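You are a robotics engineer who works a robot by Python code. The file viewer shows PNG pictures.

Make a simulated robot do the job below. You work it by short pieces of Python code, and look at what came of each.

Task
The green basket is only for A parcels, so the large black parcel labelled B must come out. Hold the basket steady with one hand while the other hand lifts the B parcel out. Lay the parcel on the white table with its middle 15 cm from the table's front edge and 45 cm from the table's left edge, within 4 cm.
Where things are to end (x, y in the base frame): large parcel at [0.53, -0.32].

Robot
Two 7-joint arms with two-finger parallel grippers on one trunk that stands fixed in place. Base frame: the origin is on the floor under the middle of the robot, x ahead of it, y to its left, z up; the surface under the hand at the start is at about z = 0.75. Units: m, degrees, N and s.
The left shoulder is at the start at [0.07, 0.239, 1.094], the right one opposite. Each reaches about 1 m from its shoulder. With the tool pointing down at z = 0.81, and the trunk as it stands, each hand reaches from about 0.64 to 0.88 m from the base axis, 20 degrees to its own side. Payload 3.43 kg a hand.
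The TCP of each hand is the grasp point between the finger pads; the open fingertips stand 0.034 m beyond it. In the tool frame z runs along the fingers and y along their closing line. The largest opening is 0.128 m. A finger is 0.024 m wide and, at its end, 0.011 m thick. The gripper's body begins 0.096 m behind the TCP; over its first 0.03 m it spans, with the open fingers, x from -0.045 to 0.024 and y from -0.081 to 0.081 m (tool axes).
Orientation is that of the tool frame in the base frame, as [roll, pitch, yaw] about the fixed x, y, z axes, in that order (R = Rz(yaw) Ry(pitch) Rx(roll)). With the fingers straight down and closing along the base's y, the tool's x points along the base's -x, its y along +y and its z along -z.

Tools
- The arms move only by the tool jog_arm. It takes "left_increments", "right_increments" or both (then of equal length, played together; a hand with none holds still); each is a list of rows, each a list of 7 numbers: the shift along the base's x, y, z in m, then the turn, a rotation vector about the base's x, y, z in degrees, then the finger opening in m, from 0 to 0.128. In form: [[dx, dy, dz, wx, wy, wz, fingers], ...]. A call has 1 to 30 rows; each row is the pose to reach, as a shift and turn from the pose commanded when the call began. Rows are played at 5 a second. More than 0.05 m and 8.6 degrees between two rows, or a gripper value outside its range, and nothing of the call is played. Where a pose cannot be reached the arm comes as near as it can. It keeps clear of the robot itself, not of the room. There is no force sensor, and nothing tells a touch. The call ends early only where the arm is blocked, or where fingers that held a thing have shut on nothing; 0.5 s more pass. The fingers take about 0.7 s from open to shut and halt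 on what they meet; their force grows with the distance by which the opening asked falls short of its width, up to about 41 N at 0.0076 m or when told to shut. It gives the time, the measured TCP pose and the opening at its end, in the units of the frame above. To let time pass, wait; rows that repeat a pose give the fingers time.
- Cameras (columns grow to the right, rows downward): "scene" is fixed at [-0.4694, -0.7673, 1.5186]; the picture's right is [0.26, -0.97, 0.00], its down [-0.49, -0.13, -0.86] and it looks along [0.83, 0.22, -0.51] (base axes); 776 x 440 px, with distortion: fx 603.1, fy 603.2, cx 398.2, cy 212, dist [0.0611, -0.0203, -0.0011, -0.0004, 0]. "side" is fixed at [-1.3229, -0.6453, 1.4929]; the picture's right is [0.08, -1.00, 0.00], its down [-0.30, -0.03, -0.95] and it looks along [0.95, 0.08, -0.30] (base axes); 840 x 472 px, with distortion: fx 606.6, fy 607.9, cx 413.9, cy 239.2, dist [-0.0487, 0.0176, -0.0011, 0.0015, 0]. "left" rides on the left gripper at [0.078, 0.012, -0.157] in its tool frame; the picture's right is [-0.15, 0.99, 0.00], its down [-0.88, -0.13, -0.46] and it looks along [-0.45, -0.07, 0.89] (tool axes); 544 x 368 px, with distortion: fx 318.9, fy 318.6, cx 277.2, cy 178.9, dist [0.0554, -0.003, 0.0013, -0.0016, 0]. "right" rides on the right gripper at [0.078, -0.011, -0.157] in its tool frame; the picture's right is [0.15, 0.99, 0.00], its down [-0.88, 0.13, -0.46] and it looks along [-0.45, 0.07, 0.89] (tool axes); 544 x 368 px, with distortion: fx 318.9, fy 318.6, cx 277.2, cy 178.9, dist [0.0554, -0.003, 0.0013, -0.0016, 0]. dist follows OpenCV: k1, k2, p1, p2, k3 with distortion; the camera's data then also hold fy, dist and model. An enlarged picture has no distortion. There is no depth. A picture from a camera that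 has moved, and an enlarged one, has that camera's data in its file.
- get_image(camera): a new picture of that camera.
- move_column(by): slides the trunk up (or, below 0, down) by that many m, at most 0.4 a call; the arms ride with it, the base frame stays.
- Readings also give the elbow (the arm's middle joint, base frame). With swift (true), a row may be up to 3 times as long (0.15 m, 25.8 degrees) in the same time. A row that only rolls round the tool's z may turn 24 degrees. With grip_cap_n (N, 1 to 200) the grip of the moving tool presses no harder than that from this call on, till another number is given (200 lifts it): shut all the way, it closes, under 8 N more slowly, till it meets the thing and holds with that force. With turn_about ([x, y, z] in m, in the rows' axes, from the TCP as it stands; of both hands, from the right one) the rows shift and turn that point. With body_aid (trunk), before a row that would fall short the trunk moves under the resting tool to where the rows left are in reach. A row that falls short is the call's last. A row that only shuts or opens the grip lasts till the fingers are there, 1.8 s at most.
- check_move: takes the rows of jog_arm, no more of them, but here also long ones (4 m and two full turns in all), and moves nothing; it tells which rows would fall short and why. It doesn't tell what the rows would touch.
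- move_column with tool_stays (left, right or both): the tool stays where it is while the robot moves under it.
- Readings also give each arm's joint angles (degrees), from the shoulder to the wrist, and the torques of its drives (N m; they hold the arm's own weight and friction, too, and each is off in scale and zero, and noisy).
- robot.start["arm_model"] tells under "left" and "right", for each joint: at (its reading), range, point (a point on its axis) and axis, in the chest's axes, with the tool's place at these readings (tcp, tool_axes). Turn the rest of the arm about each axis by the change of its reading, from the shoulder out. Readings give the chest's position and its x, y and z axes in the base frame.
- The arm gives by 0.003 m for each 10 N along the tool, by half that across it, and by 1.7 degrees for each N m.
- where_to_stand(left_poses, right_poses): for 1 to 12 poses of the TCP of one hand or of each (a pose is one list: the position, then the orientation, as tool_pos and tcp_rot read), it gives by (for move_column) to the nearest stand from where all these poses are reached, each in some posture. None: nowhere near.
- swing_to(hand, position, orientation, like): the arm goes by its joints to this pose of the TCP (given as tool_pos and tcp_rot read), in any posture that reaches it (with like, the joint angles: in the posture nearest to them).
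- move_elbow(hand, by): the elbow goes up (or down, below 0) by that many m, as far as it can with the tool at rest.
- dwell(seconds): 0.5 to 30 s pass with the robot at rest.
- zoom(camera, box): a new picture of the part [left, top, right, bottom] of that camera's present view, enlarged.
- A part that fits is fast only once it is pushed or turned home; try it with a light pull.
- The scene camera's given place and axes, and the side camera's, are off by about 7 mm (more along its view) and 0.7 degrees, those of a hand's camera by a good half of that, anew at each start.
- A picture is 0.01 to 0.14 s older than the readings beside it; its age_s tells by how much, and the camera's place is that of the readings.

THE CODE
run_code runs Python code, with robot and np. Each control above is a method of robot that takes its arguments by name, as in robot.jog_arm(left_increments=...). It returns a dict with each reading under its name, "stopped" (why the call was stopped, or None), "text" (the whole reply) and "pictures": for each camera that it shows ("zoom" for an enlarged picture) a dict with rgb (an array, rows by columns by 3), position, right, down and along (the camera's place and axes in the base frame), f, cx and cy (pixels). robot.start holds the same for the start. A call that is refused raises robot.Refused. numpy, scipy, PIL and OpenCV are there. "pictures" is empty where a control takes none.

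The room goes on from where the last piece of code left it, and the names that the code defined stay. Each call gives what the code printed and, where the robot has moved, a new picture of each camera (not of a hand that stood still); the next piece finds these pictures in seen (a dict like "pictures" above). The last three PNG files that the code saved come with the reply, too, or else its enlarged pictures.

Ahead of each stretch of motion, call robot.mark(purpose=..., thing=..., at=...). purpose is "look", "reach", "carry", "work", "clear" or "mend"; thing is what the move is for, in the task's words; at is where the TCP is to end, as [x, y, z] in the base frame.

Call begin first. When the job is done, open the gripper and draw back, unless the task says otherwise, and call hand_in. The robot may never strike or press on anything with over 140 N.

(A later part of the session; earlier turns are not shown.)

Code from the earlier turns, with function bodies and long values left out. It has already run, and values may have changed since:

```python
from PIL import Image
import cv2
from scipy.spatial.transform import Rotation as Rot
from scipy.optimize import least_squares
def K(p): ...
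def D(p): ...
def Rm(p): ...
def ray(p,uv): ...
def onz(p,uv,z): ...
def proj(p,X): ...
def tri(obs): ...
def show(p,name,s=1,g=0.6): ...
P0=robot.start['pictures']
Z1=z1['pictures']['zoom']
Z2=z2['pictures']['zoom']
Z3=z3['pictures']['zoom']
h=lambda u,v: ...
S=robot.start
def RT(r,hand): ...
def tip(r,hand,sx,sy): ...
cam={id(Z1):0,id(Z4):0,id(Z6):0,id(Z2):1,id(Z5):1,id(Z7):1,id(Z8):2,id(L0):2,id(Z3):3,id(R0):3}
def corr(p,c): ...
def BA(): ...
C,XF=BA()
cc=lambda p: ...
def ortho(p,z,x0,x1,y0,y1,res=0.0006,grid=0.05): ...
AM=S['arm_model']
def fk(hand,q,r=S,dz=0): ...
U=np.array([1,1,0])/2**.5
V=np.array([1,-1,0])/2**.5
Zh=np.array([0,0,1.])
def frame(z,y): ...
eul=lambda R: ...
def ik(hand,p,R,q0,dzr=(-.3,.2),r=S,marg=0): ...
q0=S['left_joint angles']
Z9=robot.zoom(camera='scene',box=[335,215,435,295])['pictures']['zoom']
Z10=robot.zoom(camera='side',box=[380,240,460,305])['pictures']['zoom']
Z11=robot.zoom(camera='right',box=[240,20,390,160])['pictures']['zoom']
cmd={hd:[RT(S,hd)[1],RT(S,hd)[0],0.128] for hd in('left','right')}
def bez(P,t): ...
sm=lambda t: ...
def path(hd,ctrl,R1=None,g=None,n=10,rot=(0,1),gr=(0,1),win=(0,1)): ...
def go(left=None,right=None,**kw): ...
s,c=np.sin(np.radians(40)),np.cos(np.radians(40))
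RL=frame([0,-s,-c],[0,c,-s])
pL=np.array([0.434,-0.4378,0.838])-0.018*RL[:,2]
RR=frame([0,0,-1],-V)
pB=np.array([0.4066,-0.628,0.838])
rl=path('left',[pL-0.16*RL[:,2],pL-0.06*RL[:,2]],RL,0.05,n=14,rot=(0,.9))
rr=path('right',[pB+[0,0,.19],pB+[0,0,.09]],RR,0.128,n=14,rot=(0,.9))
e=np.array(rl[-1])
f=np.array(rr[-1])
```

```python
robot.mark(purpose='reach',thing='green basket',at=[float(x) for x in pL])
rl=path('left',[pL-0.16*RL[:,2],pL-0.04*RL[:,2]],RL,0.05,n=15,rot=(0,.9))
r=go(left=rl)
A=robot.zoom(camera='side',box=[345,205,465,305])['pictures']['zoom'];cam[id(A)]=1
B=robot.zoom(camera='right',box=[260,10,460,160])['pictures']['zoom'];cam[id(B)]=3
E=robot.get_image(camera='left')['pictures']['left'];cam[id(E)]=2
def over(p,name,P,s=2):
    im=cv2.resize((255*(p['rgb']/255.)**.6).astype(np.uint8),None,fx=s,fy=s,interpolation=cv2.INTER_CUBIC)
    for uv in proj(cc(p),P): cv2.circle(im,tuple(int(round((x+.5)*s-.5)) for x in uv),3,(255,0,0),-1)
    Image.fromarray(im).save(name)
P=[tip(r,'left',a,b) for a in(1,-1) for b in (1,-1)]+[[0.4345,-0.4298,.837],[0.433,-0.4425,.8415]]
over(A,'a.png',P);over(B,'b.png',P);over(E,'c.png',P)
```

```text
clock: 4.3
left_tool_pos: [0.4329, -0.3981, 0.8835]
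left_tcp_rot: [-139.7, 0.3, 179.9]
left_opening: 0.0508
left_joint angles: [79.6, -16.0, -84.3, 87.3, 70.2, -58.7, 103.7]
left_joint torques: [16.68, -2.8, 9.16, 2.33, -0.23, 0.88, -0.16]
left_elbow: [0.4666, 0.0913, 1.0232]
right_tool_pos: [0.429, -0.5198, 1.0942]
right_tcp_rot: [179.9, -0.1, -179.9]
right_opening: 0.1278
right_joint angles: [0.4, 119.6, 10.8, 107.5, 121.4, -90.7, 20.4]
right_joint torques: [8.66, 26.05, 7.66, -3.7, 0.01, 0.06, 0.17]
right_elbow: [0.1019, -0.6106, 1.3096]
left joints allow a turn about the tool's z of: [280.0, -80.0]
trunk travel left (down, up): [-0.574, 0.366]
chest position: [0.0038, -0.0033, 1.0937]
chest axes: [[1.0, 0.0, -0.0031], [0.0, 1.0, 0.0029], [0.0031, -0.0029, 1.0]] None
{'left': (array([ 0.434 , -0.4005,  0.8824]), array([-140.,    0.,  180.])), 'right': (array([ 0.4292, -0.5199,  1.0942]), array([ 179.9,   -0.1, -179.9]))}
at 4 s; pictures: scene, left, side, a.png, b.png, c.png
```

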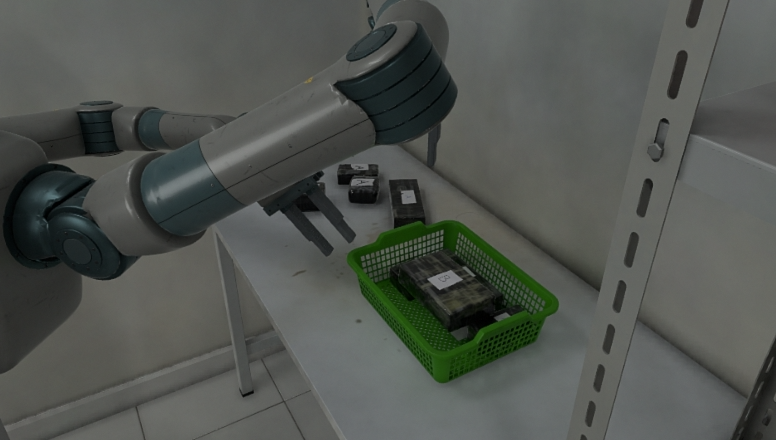

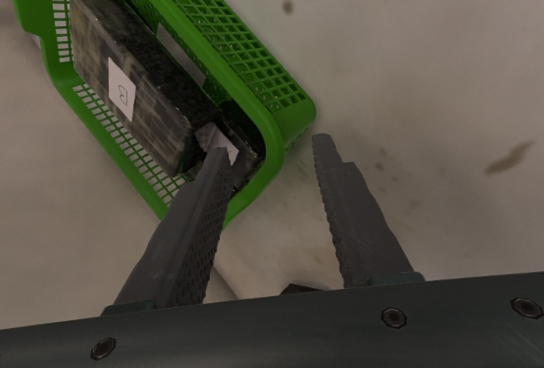

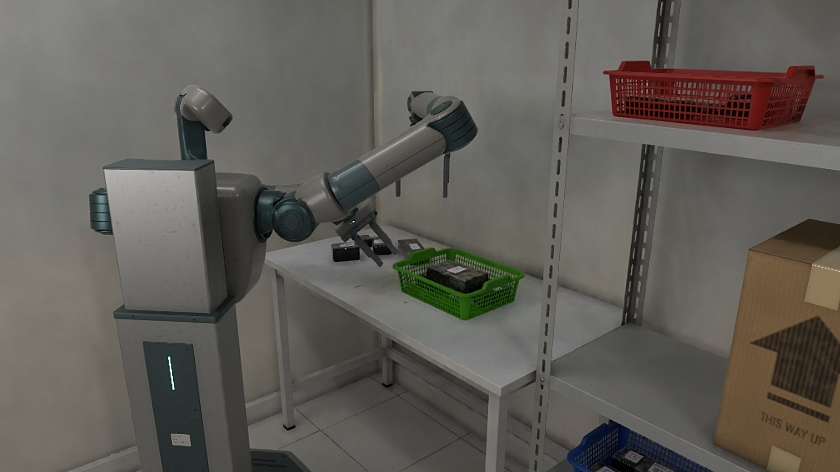

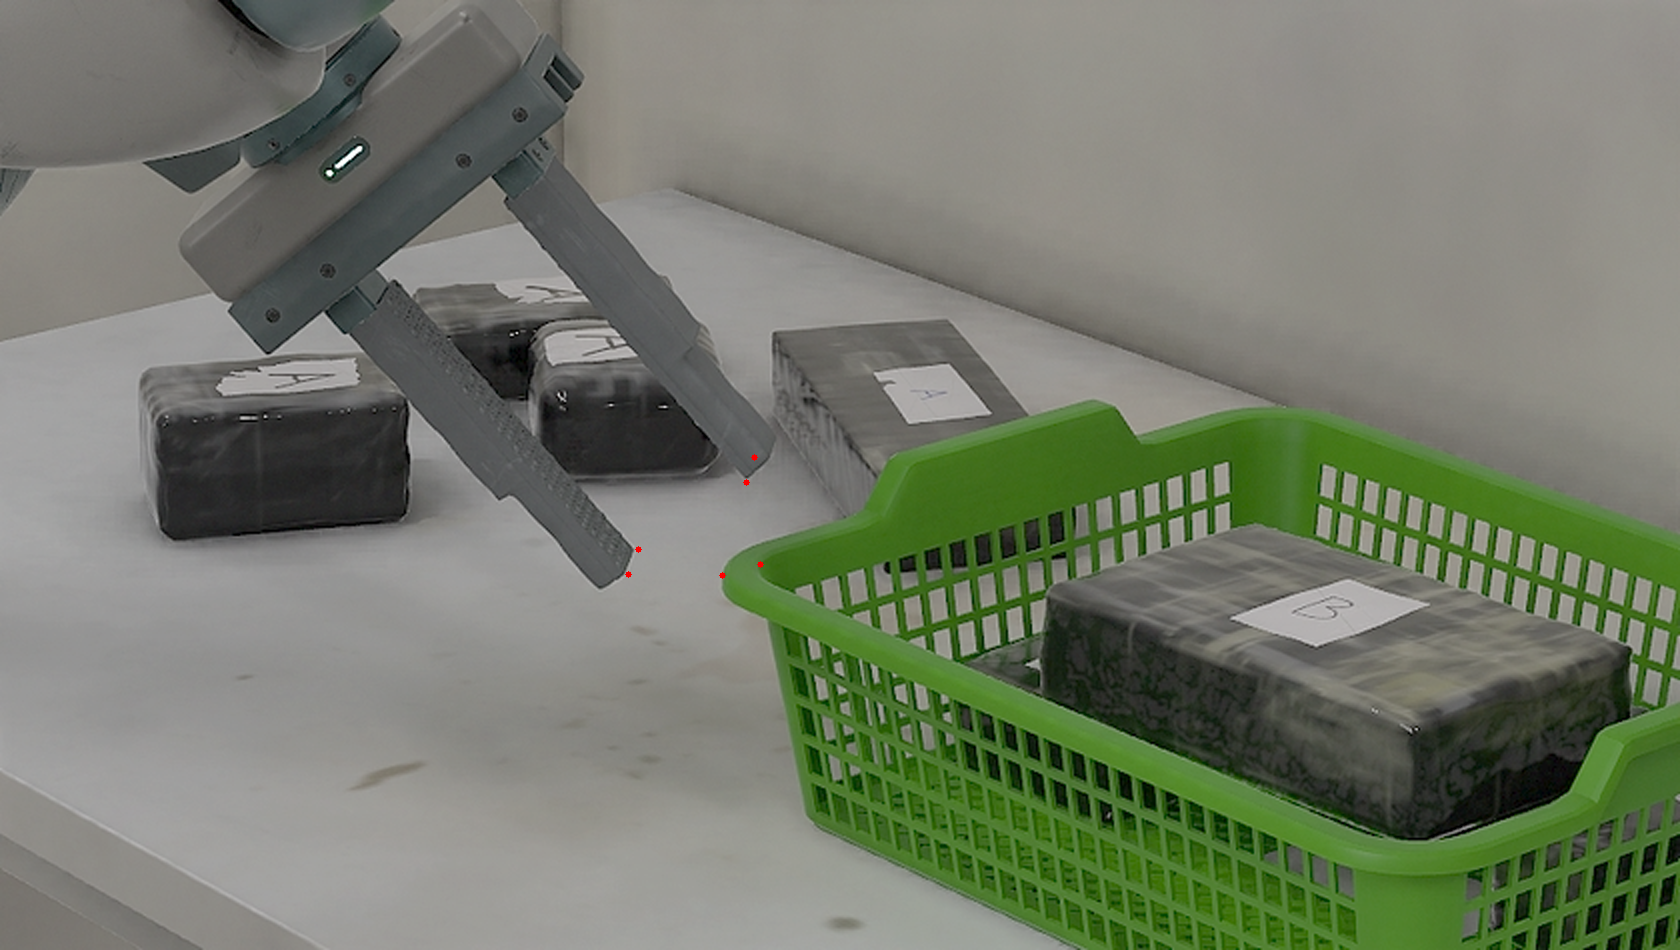

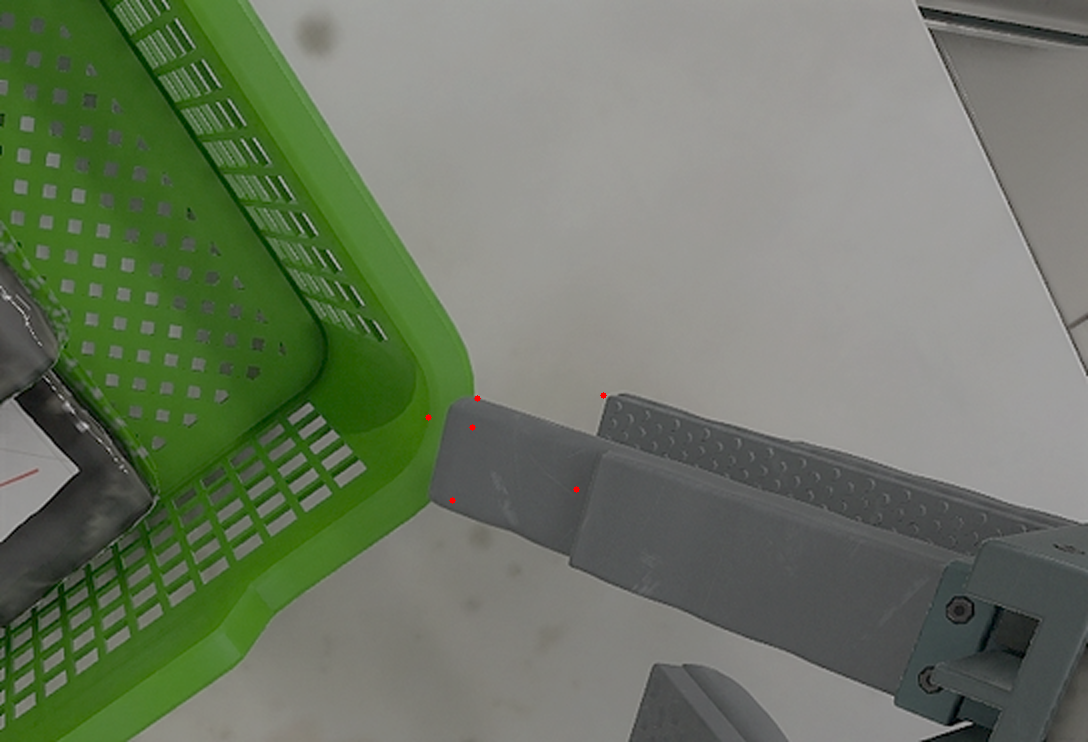

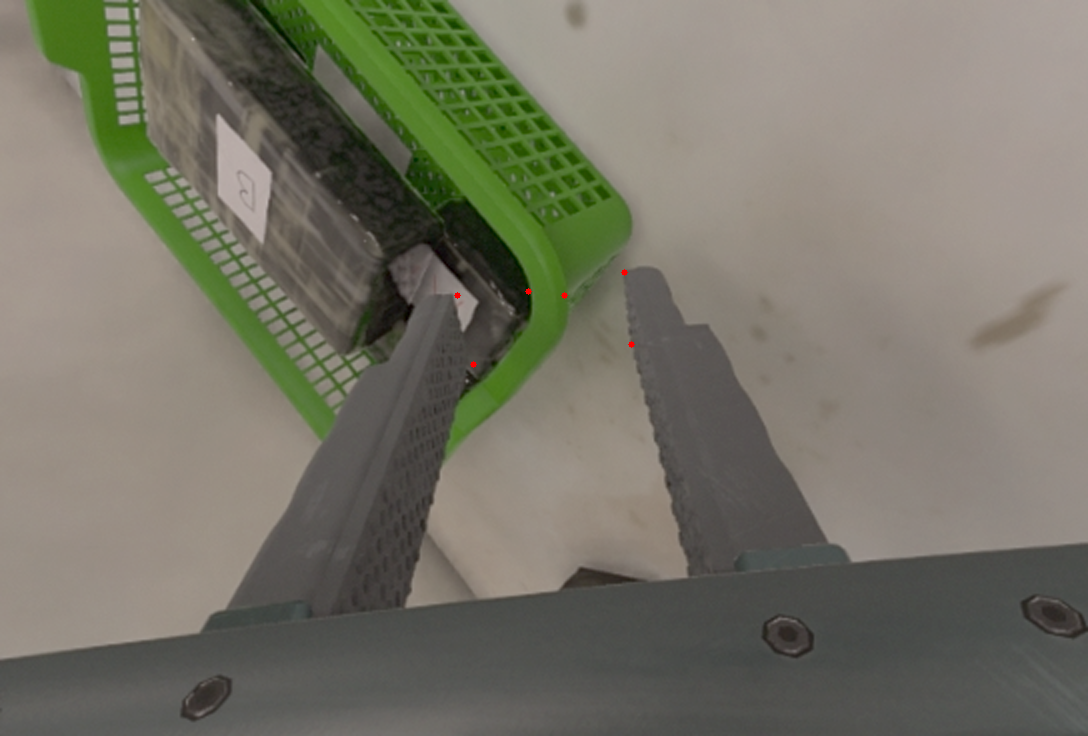

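```python
rl=path('left',[pL+[0.001,-0.0018,-0.0008]],None,0.05,n=5)
rl.append(rl[-1][:6]+[0.0])
r=go(left=rl,grip_cap_n=15)
A=robot.zoom(camera='side',box=[345,205,465,305])['pictures']['zoom'];cam[id(A)]=1
B=robot.zoom(camera='right',box=[20,0,360,230])['pictures']['zoom'];cam[id(B)]=3
E=robot.zoom(camera='scene',box=[330,200,580,400])['pictures']['zoom'];cam[id(E)]=0
P=[XF[k] for k in ('lab1','lab2','lab3','lab4','hole_far','hole_near','spot')]+[[0.4345,-0.4298,.837],[0.433,-0.4425,.8415]]
over(A,'a.png',P);over(B,'b.png',P);over(E,'c.png',P)
```

```text
clock: 8.8
left_tool_pos: [0.4327, -0.4272, 0.8518]
left_tcp_rot: [-139.7, 0.1, -179.8]
left_opening: 0.0173
left_joint angles: [76.6, -19.5, -86.0, 81.2, 68.4, -56.5, 101.4]
left_joint torques: [15.04, -3.75, 7.92, 2.92, 0.29, 0.35, -0.37]
left_elbow: [0.4514, 0.0698, 1.0068]
right_tool_pos: [0.429, -0.5199, 1.0941]
right_tcp_rot: [179.9, -0.1, -179.9]
right_opening: 0.1278
right_joint angles: [0.4, 119.7, 10.8, 107.6, 121.5, -90.6, 20.5]
right_joint torques: [8.8, 26.7, 7.75, -3.64, 0.0, 0.09, 0.16]
right_elbow: [0.1019, -0.6106, 1.3096]
left joints allow a turn about the tool's z of: [280.0, -70.0]
trunk travel left (down, up): [-0.574, 0.366]
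chest position: [0.0038, -0.0036, 1.0937]
chest axes: [[1.0, 0.0, -0.0031], [0.0, 1.0, 0.0032], [0.0031, -0.0032, 1.0]] None
{'left': (array([ 0.435, -0.428,  0.851]), array([-140.,    0.,  180.])), 'right': (array([ 0.4292, -0.5199,  1.0942]), array([ 179.9,   -0.1, -179.9]))}
at 9 s; pictures: scene, left, side, a.png, b.png, c.png
```

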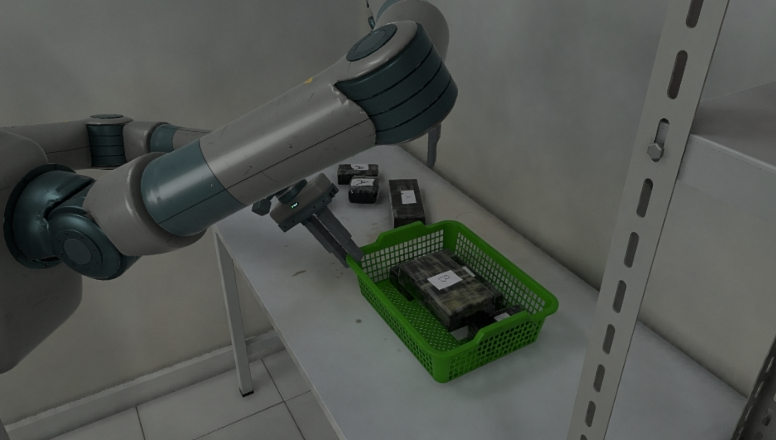

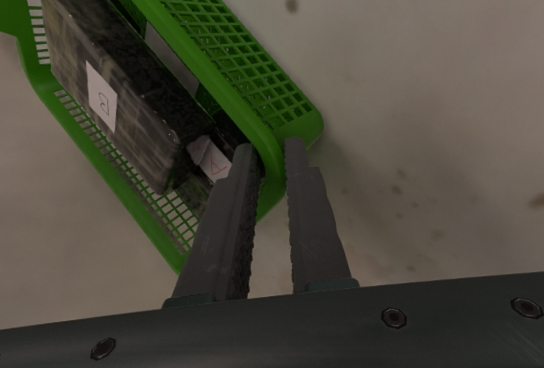

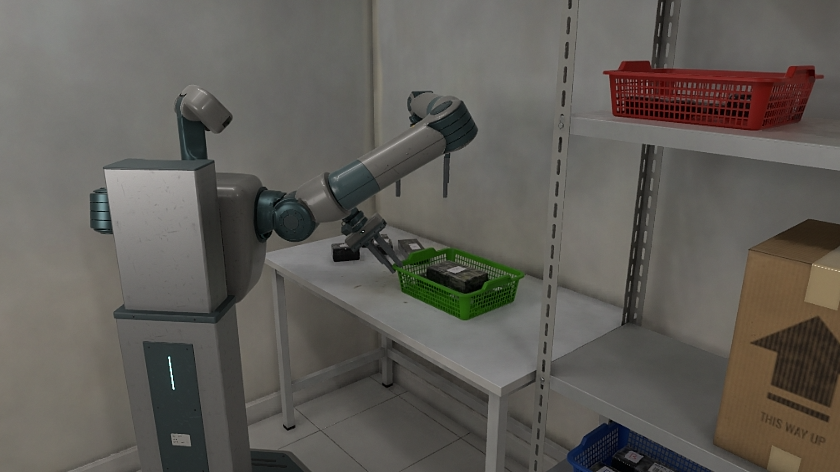

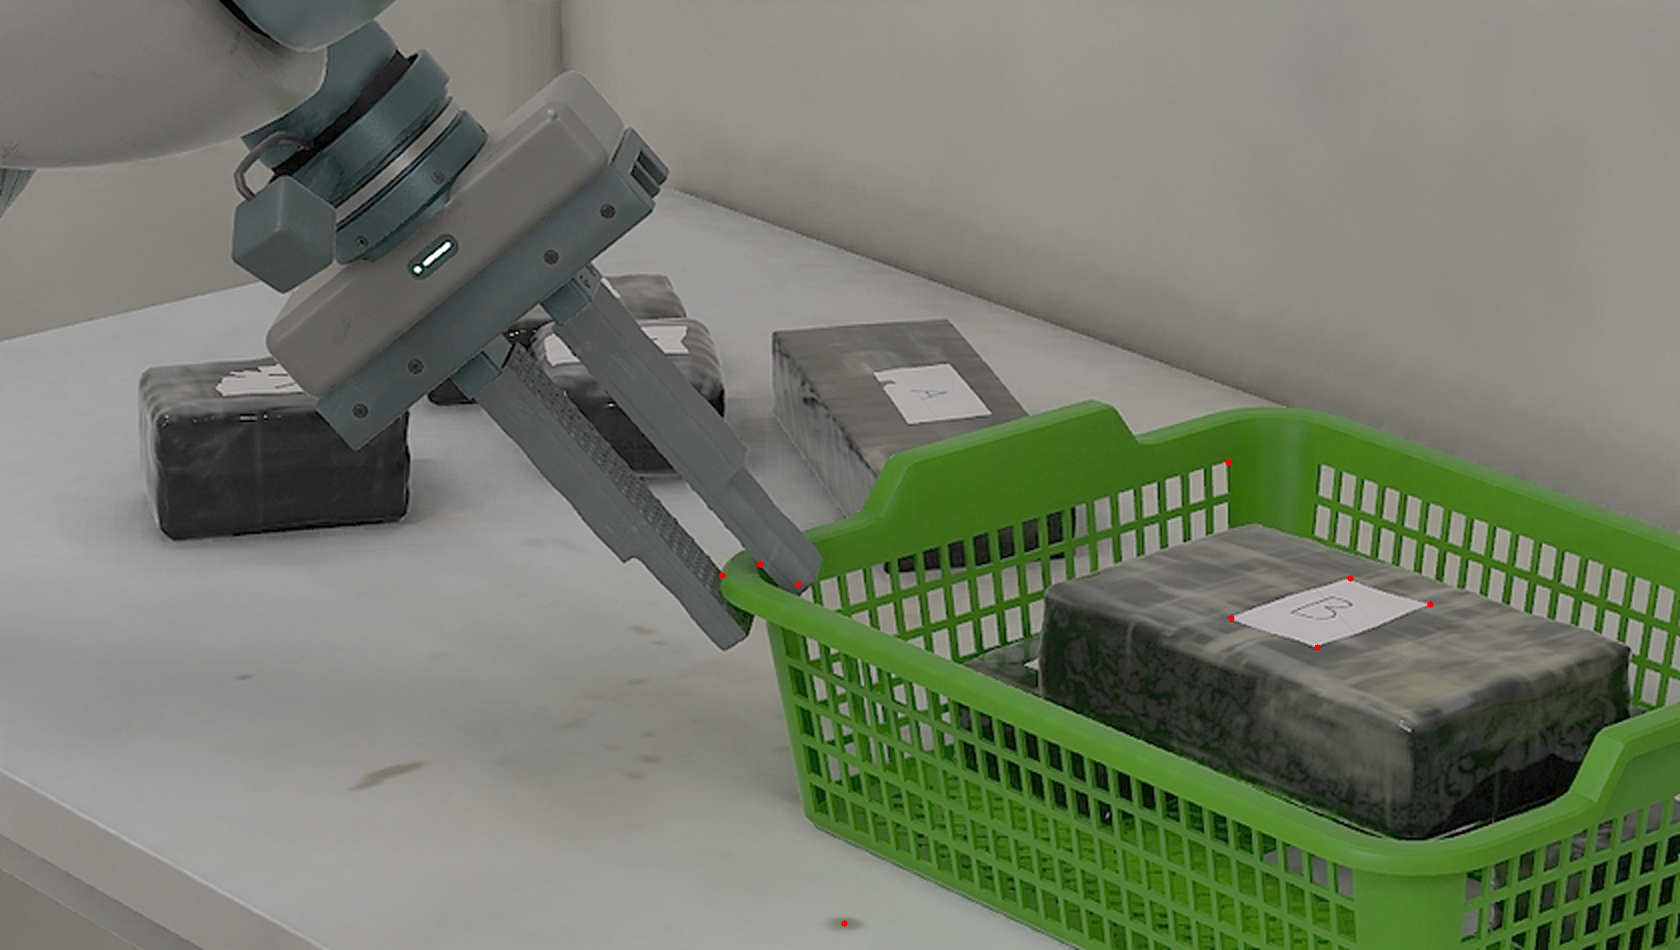

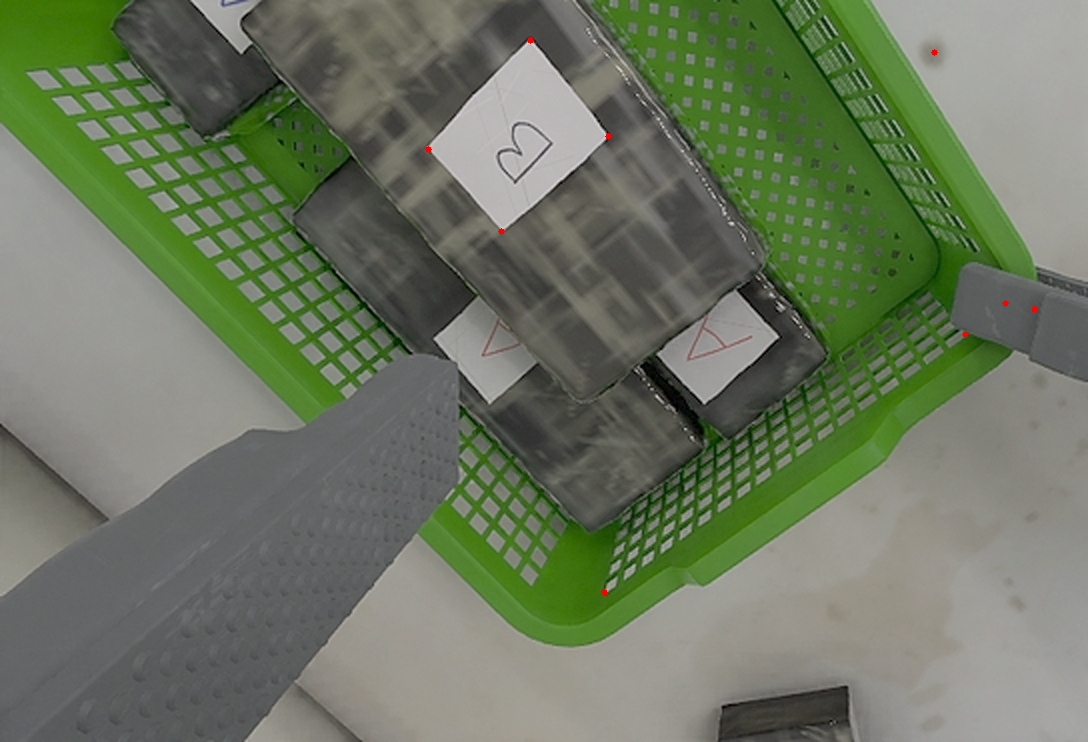

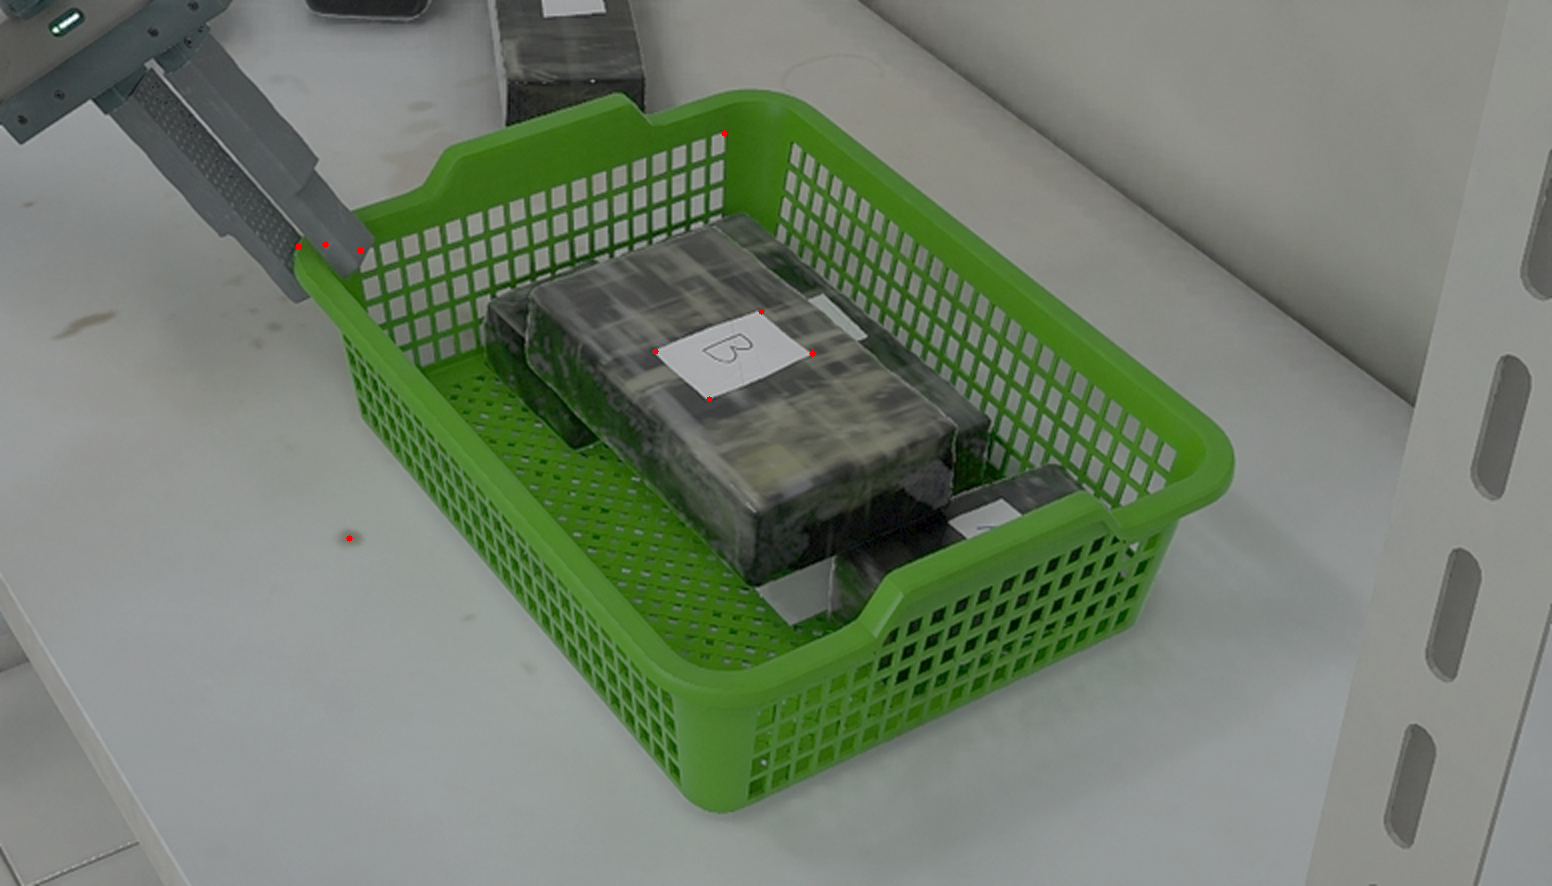

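```python
print('longA top',tri([(cc(Z1),h(990,420)),(cc(Z3),h(295,213))]),tri([(cc(Z1),h(866,336)),(cc(Z3),h(435,336))]),tri([(cc(Z1),h(825,294)),(cc(Z3),h(489,403))]))
print('B bottom nr',tri([(cc(Z1),h(757,586)),(cc(Z2),h(885,590))]))
pB=np.array([0.4066,-0.628,0.839])
rr=path('right',[pB+[0,0,.22],pB+[0,0,.16],pB+[0,0,.1],pB],RR,0.128,n=15,rot=(0,.65))
print(np.array(rr)+np.r_[cmd['right'][0],0,0,0,0])
print(robot.check_move(right_increments=rr)['text'])
```

```text
longA top (array([ 0.451 , -0.7314,  0.7915]), [0.0008, 0.0008]) (array([ 0.4927, -0.673 ,  0.7945]), [0.0003, 0.0003]) (array([ 0.5199, -0.6502,  0.7936]), [0.0, 0.0])
B bottom nr (array([ 0.3115, -0.6558,  0.8036]), [0.0007, 0.0007])
[[ 0.4284 -0.5236  1.093  -0.0016 -0.0039  1.3201  0.128 ]
 [ 0.4263 -0.5337  1.0893 -0.006  -0.0146  4.8928  0.128 ]
 [ 0.4231 -0.5491  1.0827 -0.0125 -0.0303 10.1367  0.128 ]
 [ 0.4191 -0.5681  1.0723 -0.0203 -0.0492 16.4707  0.128 ]
 [ 0.4149 -0.5882  1.0568 -0.0288 -0.0696 23.3133  0.128 ]
 [ 0.4112 -0.6059  1.0348 -0.0371 -0.0899 30.0832  0.128 ]
 [ 0.4087 -0.618   1.0074 -0.0447 -0.1081 36.1992  0.128 ]
 [ 0.4074 -0.6243  0.9774 -0.0507 -0.1227 41.0799  0.128 ]
 [ 0.4068 -0.6269  0.9473 -0.0545 -0.1319 44.1439  0.128 ]
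 [ 0.4067 -0.6277  0.9188 -0.0554 -0.1341 44.9001  0.128 ]
 [ 0.4066 -0.6279  0.893  -0.0554 -0.1341 44.9001  0.128 ]
 [ 0.4066 -0.628   0.871  -0.0554 -0.1341 44.9001  0.128 ]
 [ 0.4066 -0.628   0.854  -0.0554 -0.1341 44.9001  0.128 ]
 [ 0.4066 -0.628   0.8429 -0.0554 -0.1341 44.9001  0.128 ]
 [ 0.4066 -0.628   0.839  -0.0554 -0.1341 44.9001  0.128 ]]
every row is in reach
at 9 s; pictures: scene, side
```

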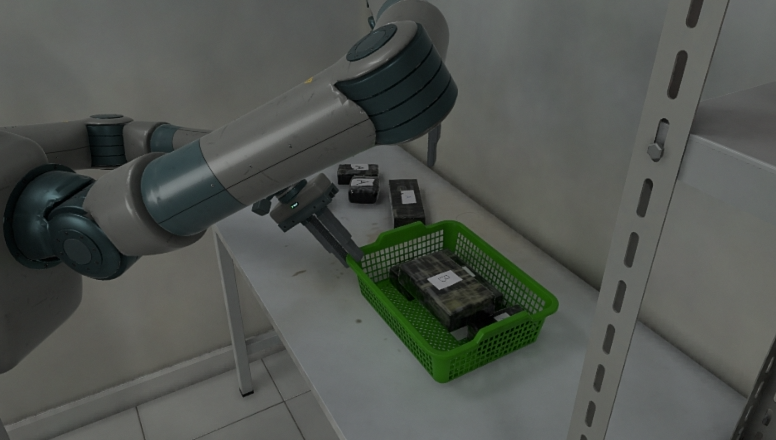

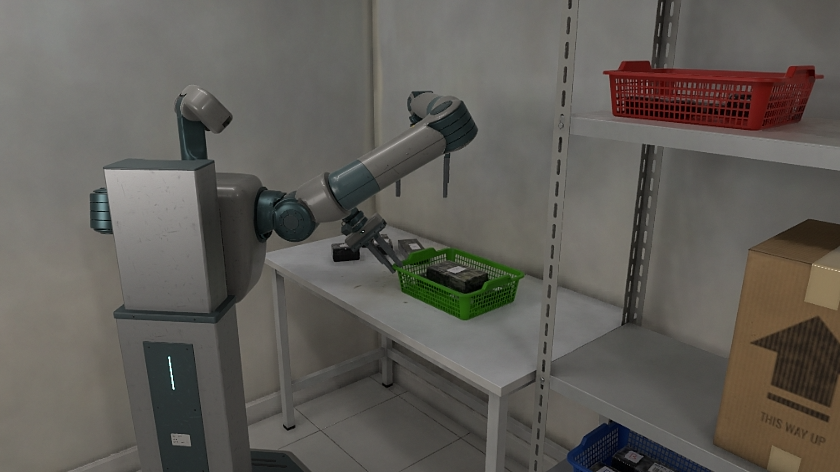

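```python
pB=np.array([0.4062,-0.628,0.836])
robot.mark(purpose='reach',thing='large black parcel labelled B',at=[float(x) for x in pB])
rr=path('right',[pB+[0,0,.22],pB+[0,0,.16],pB+[0,0,.1],pB],RR,0.128,n=15,rot=(0,.65))
r=go(right=rr)
A=robot.zoom(camera='side',box=[380,215,540,330])['pictures']['zoom'];cam[id(A)]=1
E=robot.zoom(camera='scene',box=[330,200,580,400])['pictures']['zoom'];cam[id(E)]=0
show(A,'a.png',1.5);show(E,'b.png',1.5)
```

```text
clock: 12.8
left_tool_pos: [0.4326, -0.4267, 0.8518]
left_tcp_rot: [-139.7, 0.0, -179.9]
left_opening: 0.0173
left_joint angles: [76.6, -19.4, -86.0, 81.2, 68.6, -56.5, 101.2]
left_joint torques: [15.62, -4.99, 8.06, 2.44, 0.11, 0.73, -0.38]
left_elbow: [0.4514, 0.0698, 1.0068]
right_tool_pos: [0.4058, -0.6273, 0.8365]
right_tcp_rot: [-180.0, 0.1, -135.1]
right_opening: 0.1278
right_joint angles: [21.2, 99.7, -33.3, 107.9, 94.9, -75.7, -32.1]
right_joint torques: [7.88, 30.79, 8.96, -0.39, 0.07, -0.03, 0.1]
right_elbow: [0.0775, -0.6656, 1.1525]
right joints allow a turn about the tool's z of: [200.0, -140.0]
trunk travel left (down, up): [-0.574, 0.366]
chest position: [0.0037, -0.0037, 1.0936]
chest axes: [[1.0, 0.0, -0.003], [0.0, 1.0, 0.0033], [0.003, -0.0033, 1.0]] None
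{'left': (array([ 0.435, -0.428,  0.851]), array([-140.,    0.,  180.])), 'right': (array([ 0.4062, -0.628 ,  0.836 ]), array([-180.,    0., -135.]))}
at 13 s; pictures: scene, right, side, a.png, b.png
```

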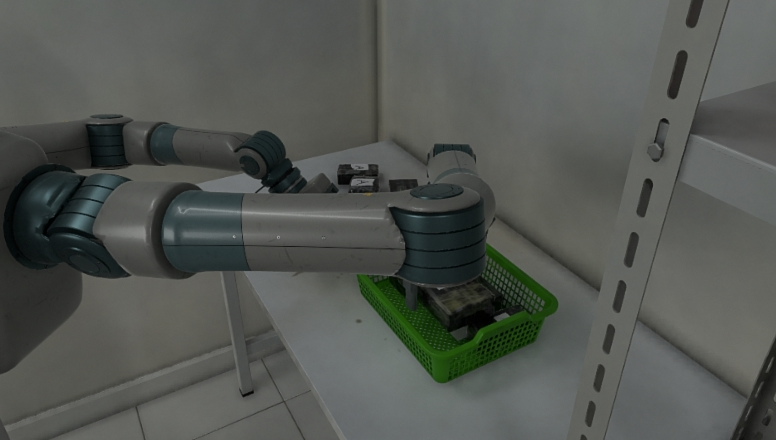

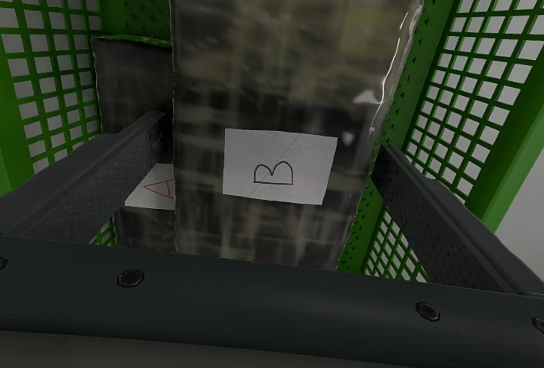

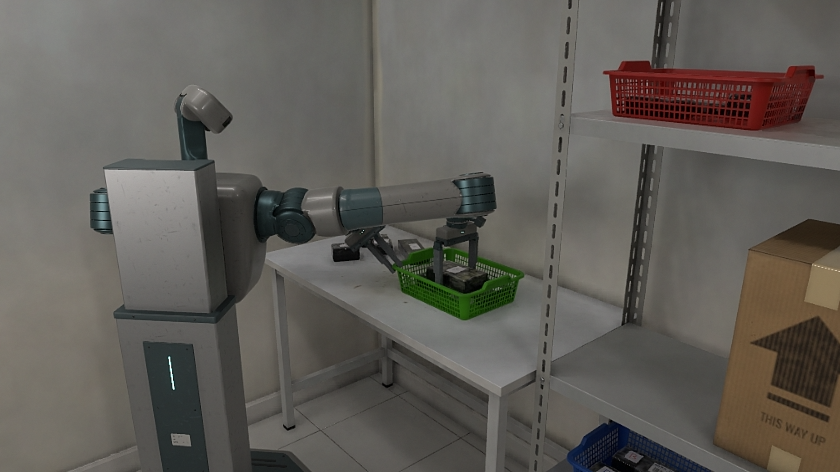

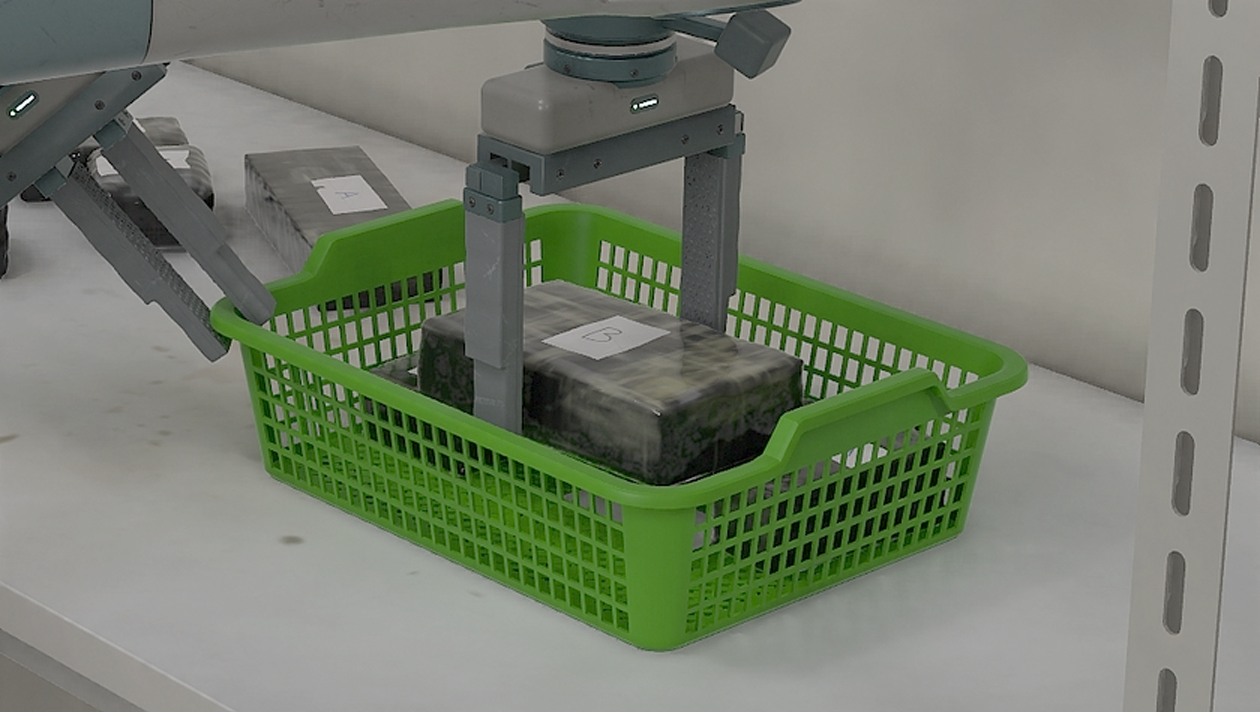

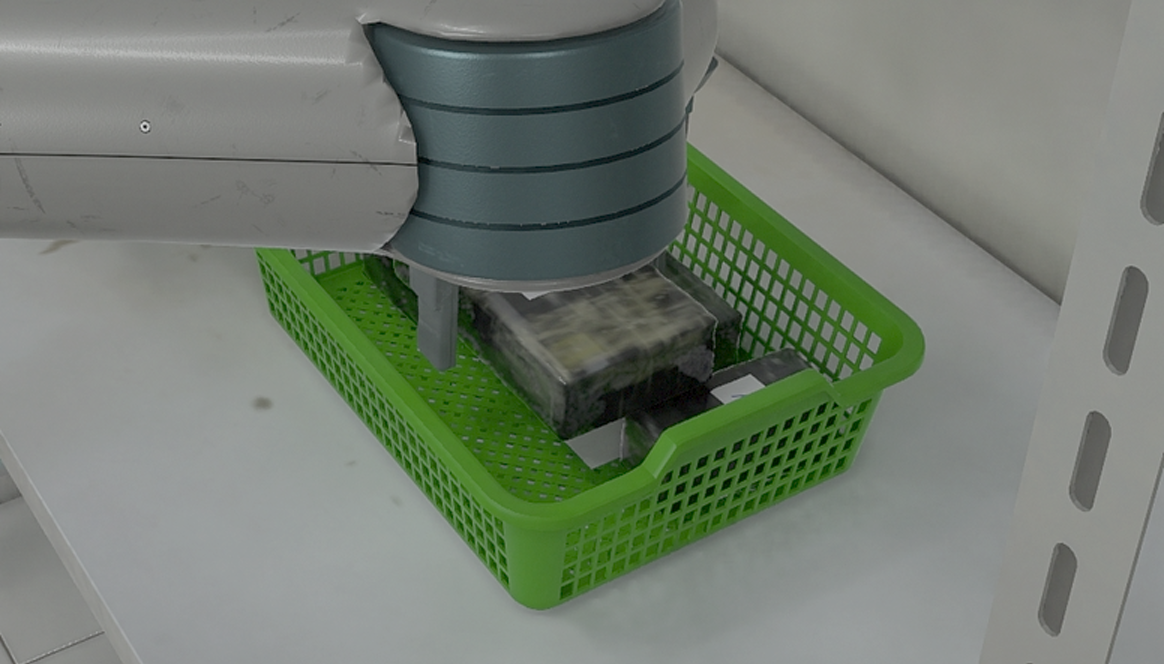

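```python
r=go(right=[[0,0,0,0,0,0,0.0]],grip_cap_n=30)
if r['right_opening']>0.08:
    up=pB+[0,0,0.15]
    robot.mark(purpose='carry',thing='large black parcel labelled B',at=[float(x) for x in up])
    r=go(right=path('right',[up],n=9))
A=robot.zoom(camera='side',box=[340,170,580,330])['pictures']['zoom'];cam[id(A)]=1
E=robot.zoom(camera='scene',box=[300,130,600,400])['pictures']['zoom'];cam[id(E)]=0
B=robot.get_image(camera='left')['pictures']['left'];cam[id(B)]=2
show(A,'a.png',2);show(E,'b.png',2);show(B,'c.png',2)
```

```text
clock: 14.8
left_tool_pos: [0.4326, -0.4267, 0.8518]
left_tcp_rot: [-139.7, 0.0, -179.9]
left_opening: 0.0173
left_joint angles: [76.6, -19.4, -86.0, 81.2, 68.6, -56.5, 101.2]
left_joint torques: [15.78, -4.6, 8.01, 3.02, -0.02, 0.64, -0.39]
left_elbow: [0.4514, 0.0698, 1.0068]
right_tool_pos: [0.4057, -0.6266, 0.838]
right_tcp_rot: [179.9, 0.1, -135.0]
right_opening: 0.1038
right_joint angles: [21.2, 99.7, -33.3, 107.9, 95.1, -75.9, -32.2]
right_joint torques: [7.2, 30.76, 8.04, -0.72, 0.02, -0.22, 0.13]
right_elbow: [0.0775, -0.6656, 1.1525]
right joints allow a turn about the tool's z of: [200.0, -140.0]
trunk travel left (down, up): [-0.574, 0.366]
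chest position: [0.0037, -0.0036, 1.0936]
chest axes: [[1.0, 0.0001, -0.003], [-0.0001, 1.0, 0.0032], [0.003, -0.0032, 1.0]] None
{'left': (array([ 0.435, -0.428,  0.851]), array([-140.,    0.,  180.])), 'right': (array([ 0.4062, -0.628 ,  0.836 ]), array([-180.,    0., -135.]))}
clock: 17.0
left_tool_pos: [0.4326, -0.4268, 0.8518]
left_tcp_rot: [-139.7, 0.0, -179.9]
left_opening: 0.0173
left_joint angles: [76.6, -19.4, -86.0, 81.3, 68.6, -56.5, 101.2]
left_joint torques: [15.77, -4.24, 8.02, 2.95, -0.03, 0.84, -0.35]
left_elbow: [0.4514, 0.0698, 1.0068]
right_tool_pos: [0.4054, -0.6275, 0.9869]
right_tcp_rot: [179.8, 0.1, -135.0]
right_opening: 0.1038
right_joint angles: [21.8, 102.5, -13.2, 104.5, 103.6, -95.6, -33.6]
right_joint torques: [7.76, 32.19, 10.33, -1.56, 0.09, -0.04, 0.21]
right_elbow: [0.0671, -0.6571, 1.1861]
right joints allow a turn about the tool's z of: [240.0, -140.0]
trunk travel left (down, up): [-0.574, 0.366]
chest position: [0.0038, -0.005, 1.0929]
chest axes: [[1.0, 0.0, -0.0032], [0.0, 1.0, 0.0036], [0.0032, -0.0036, 1.0]] None
{'left': (array([ 0.435, -0.428,  0.851]), array([-140.,    0.,  180.])), 'right': (array([ 0.4062, -0.628 ,  0.986 ]), array([-180.,    0., -135.]))}
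at 17 s; pictures: scene, right, side, a.png, b.png, c.png
```

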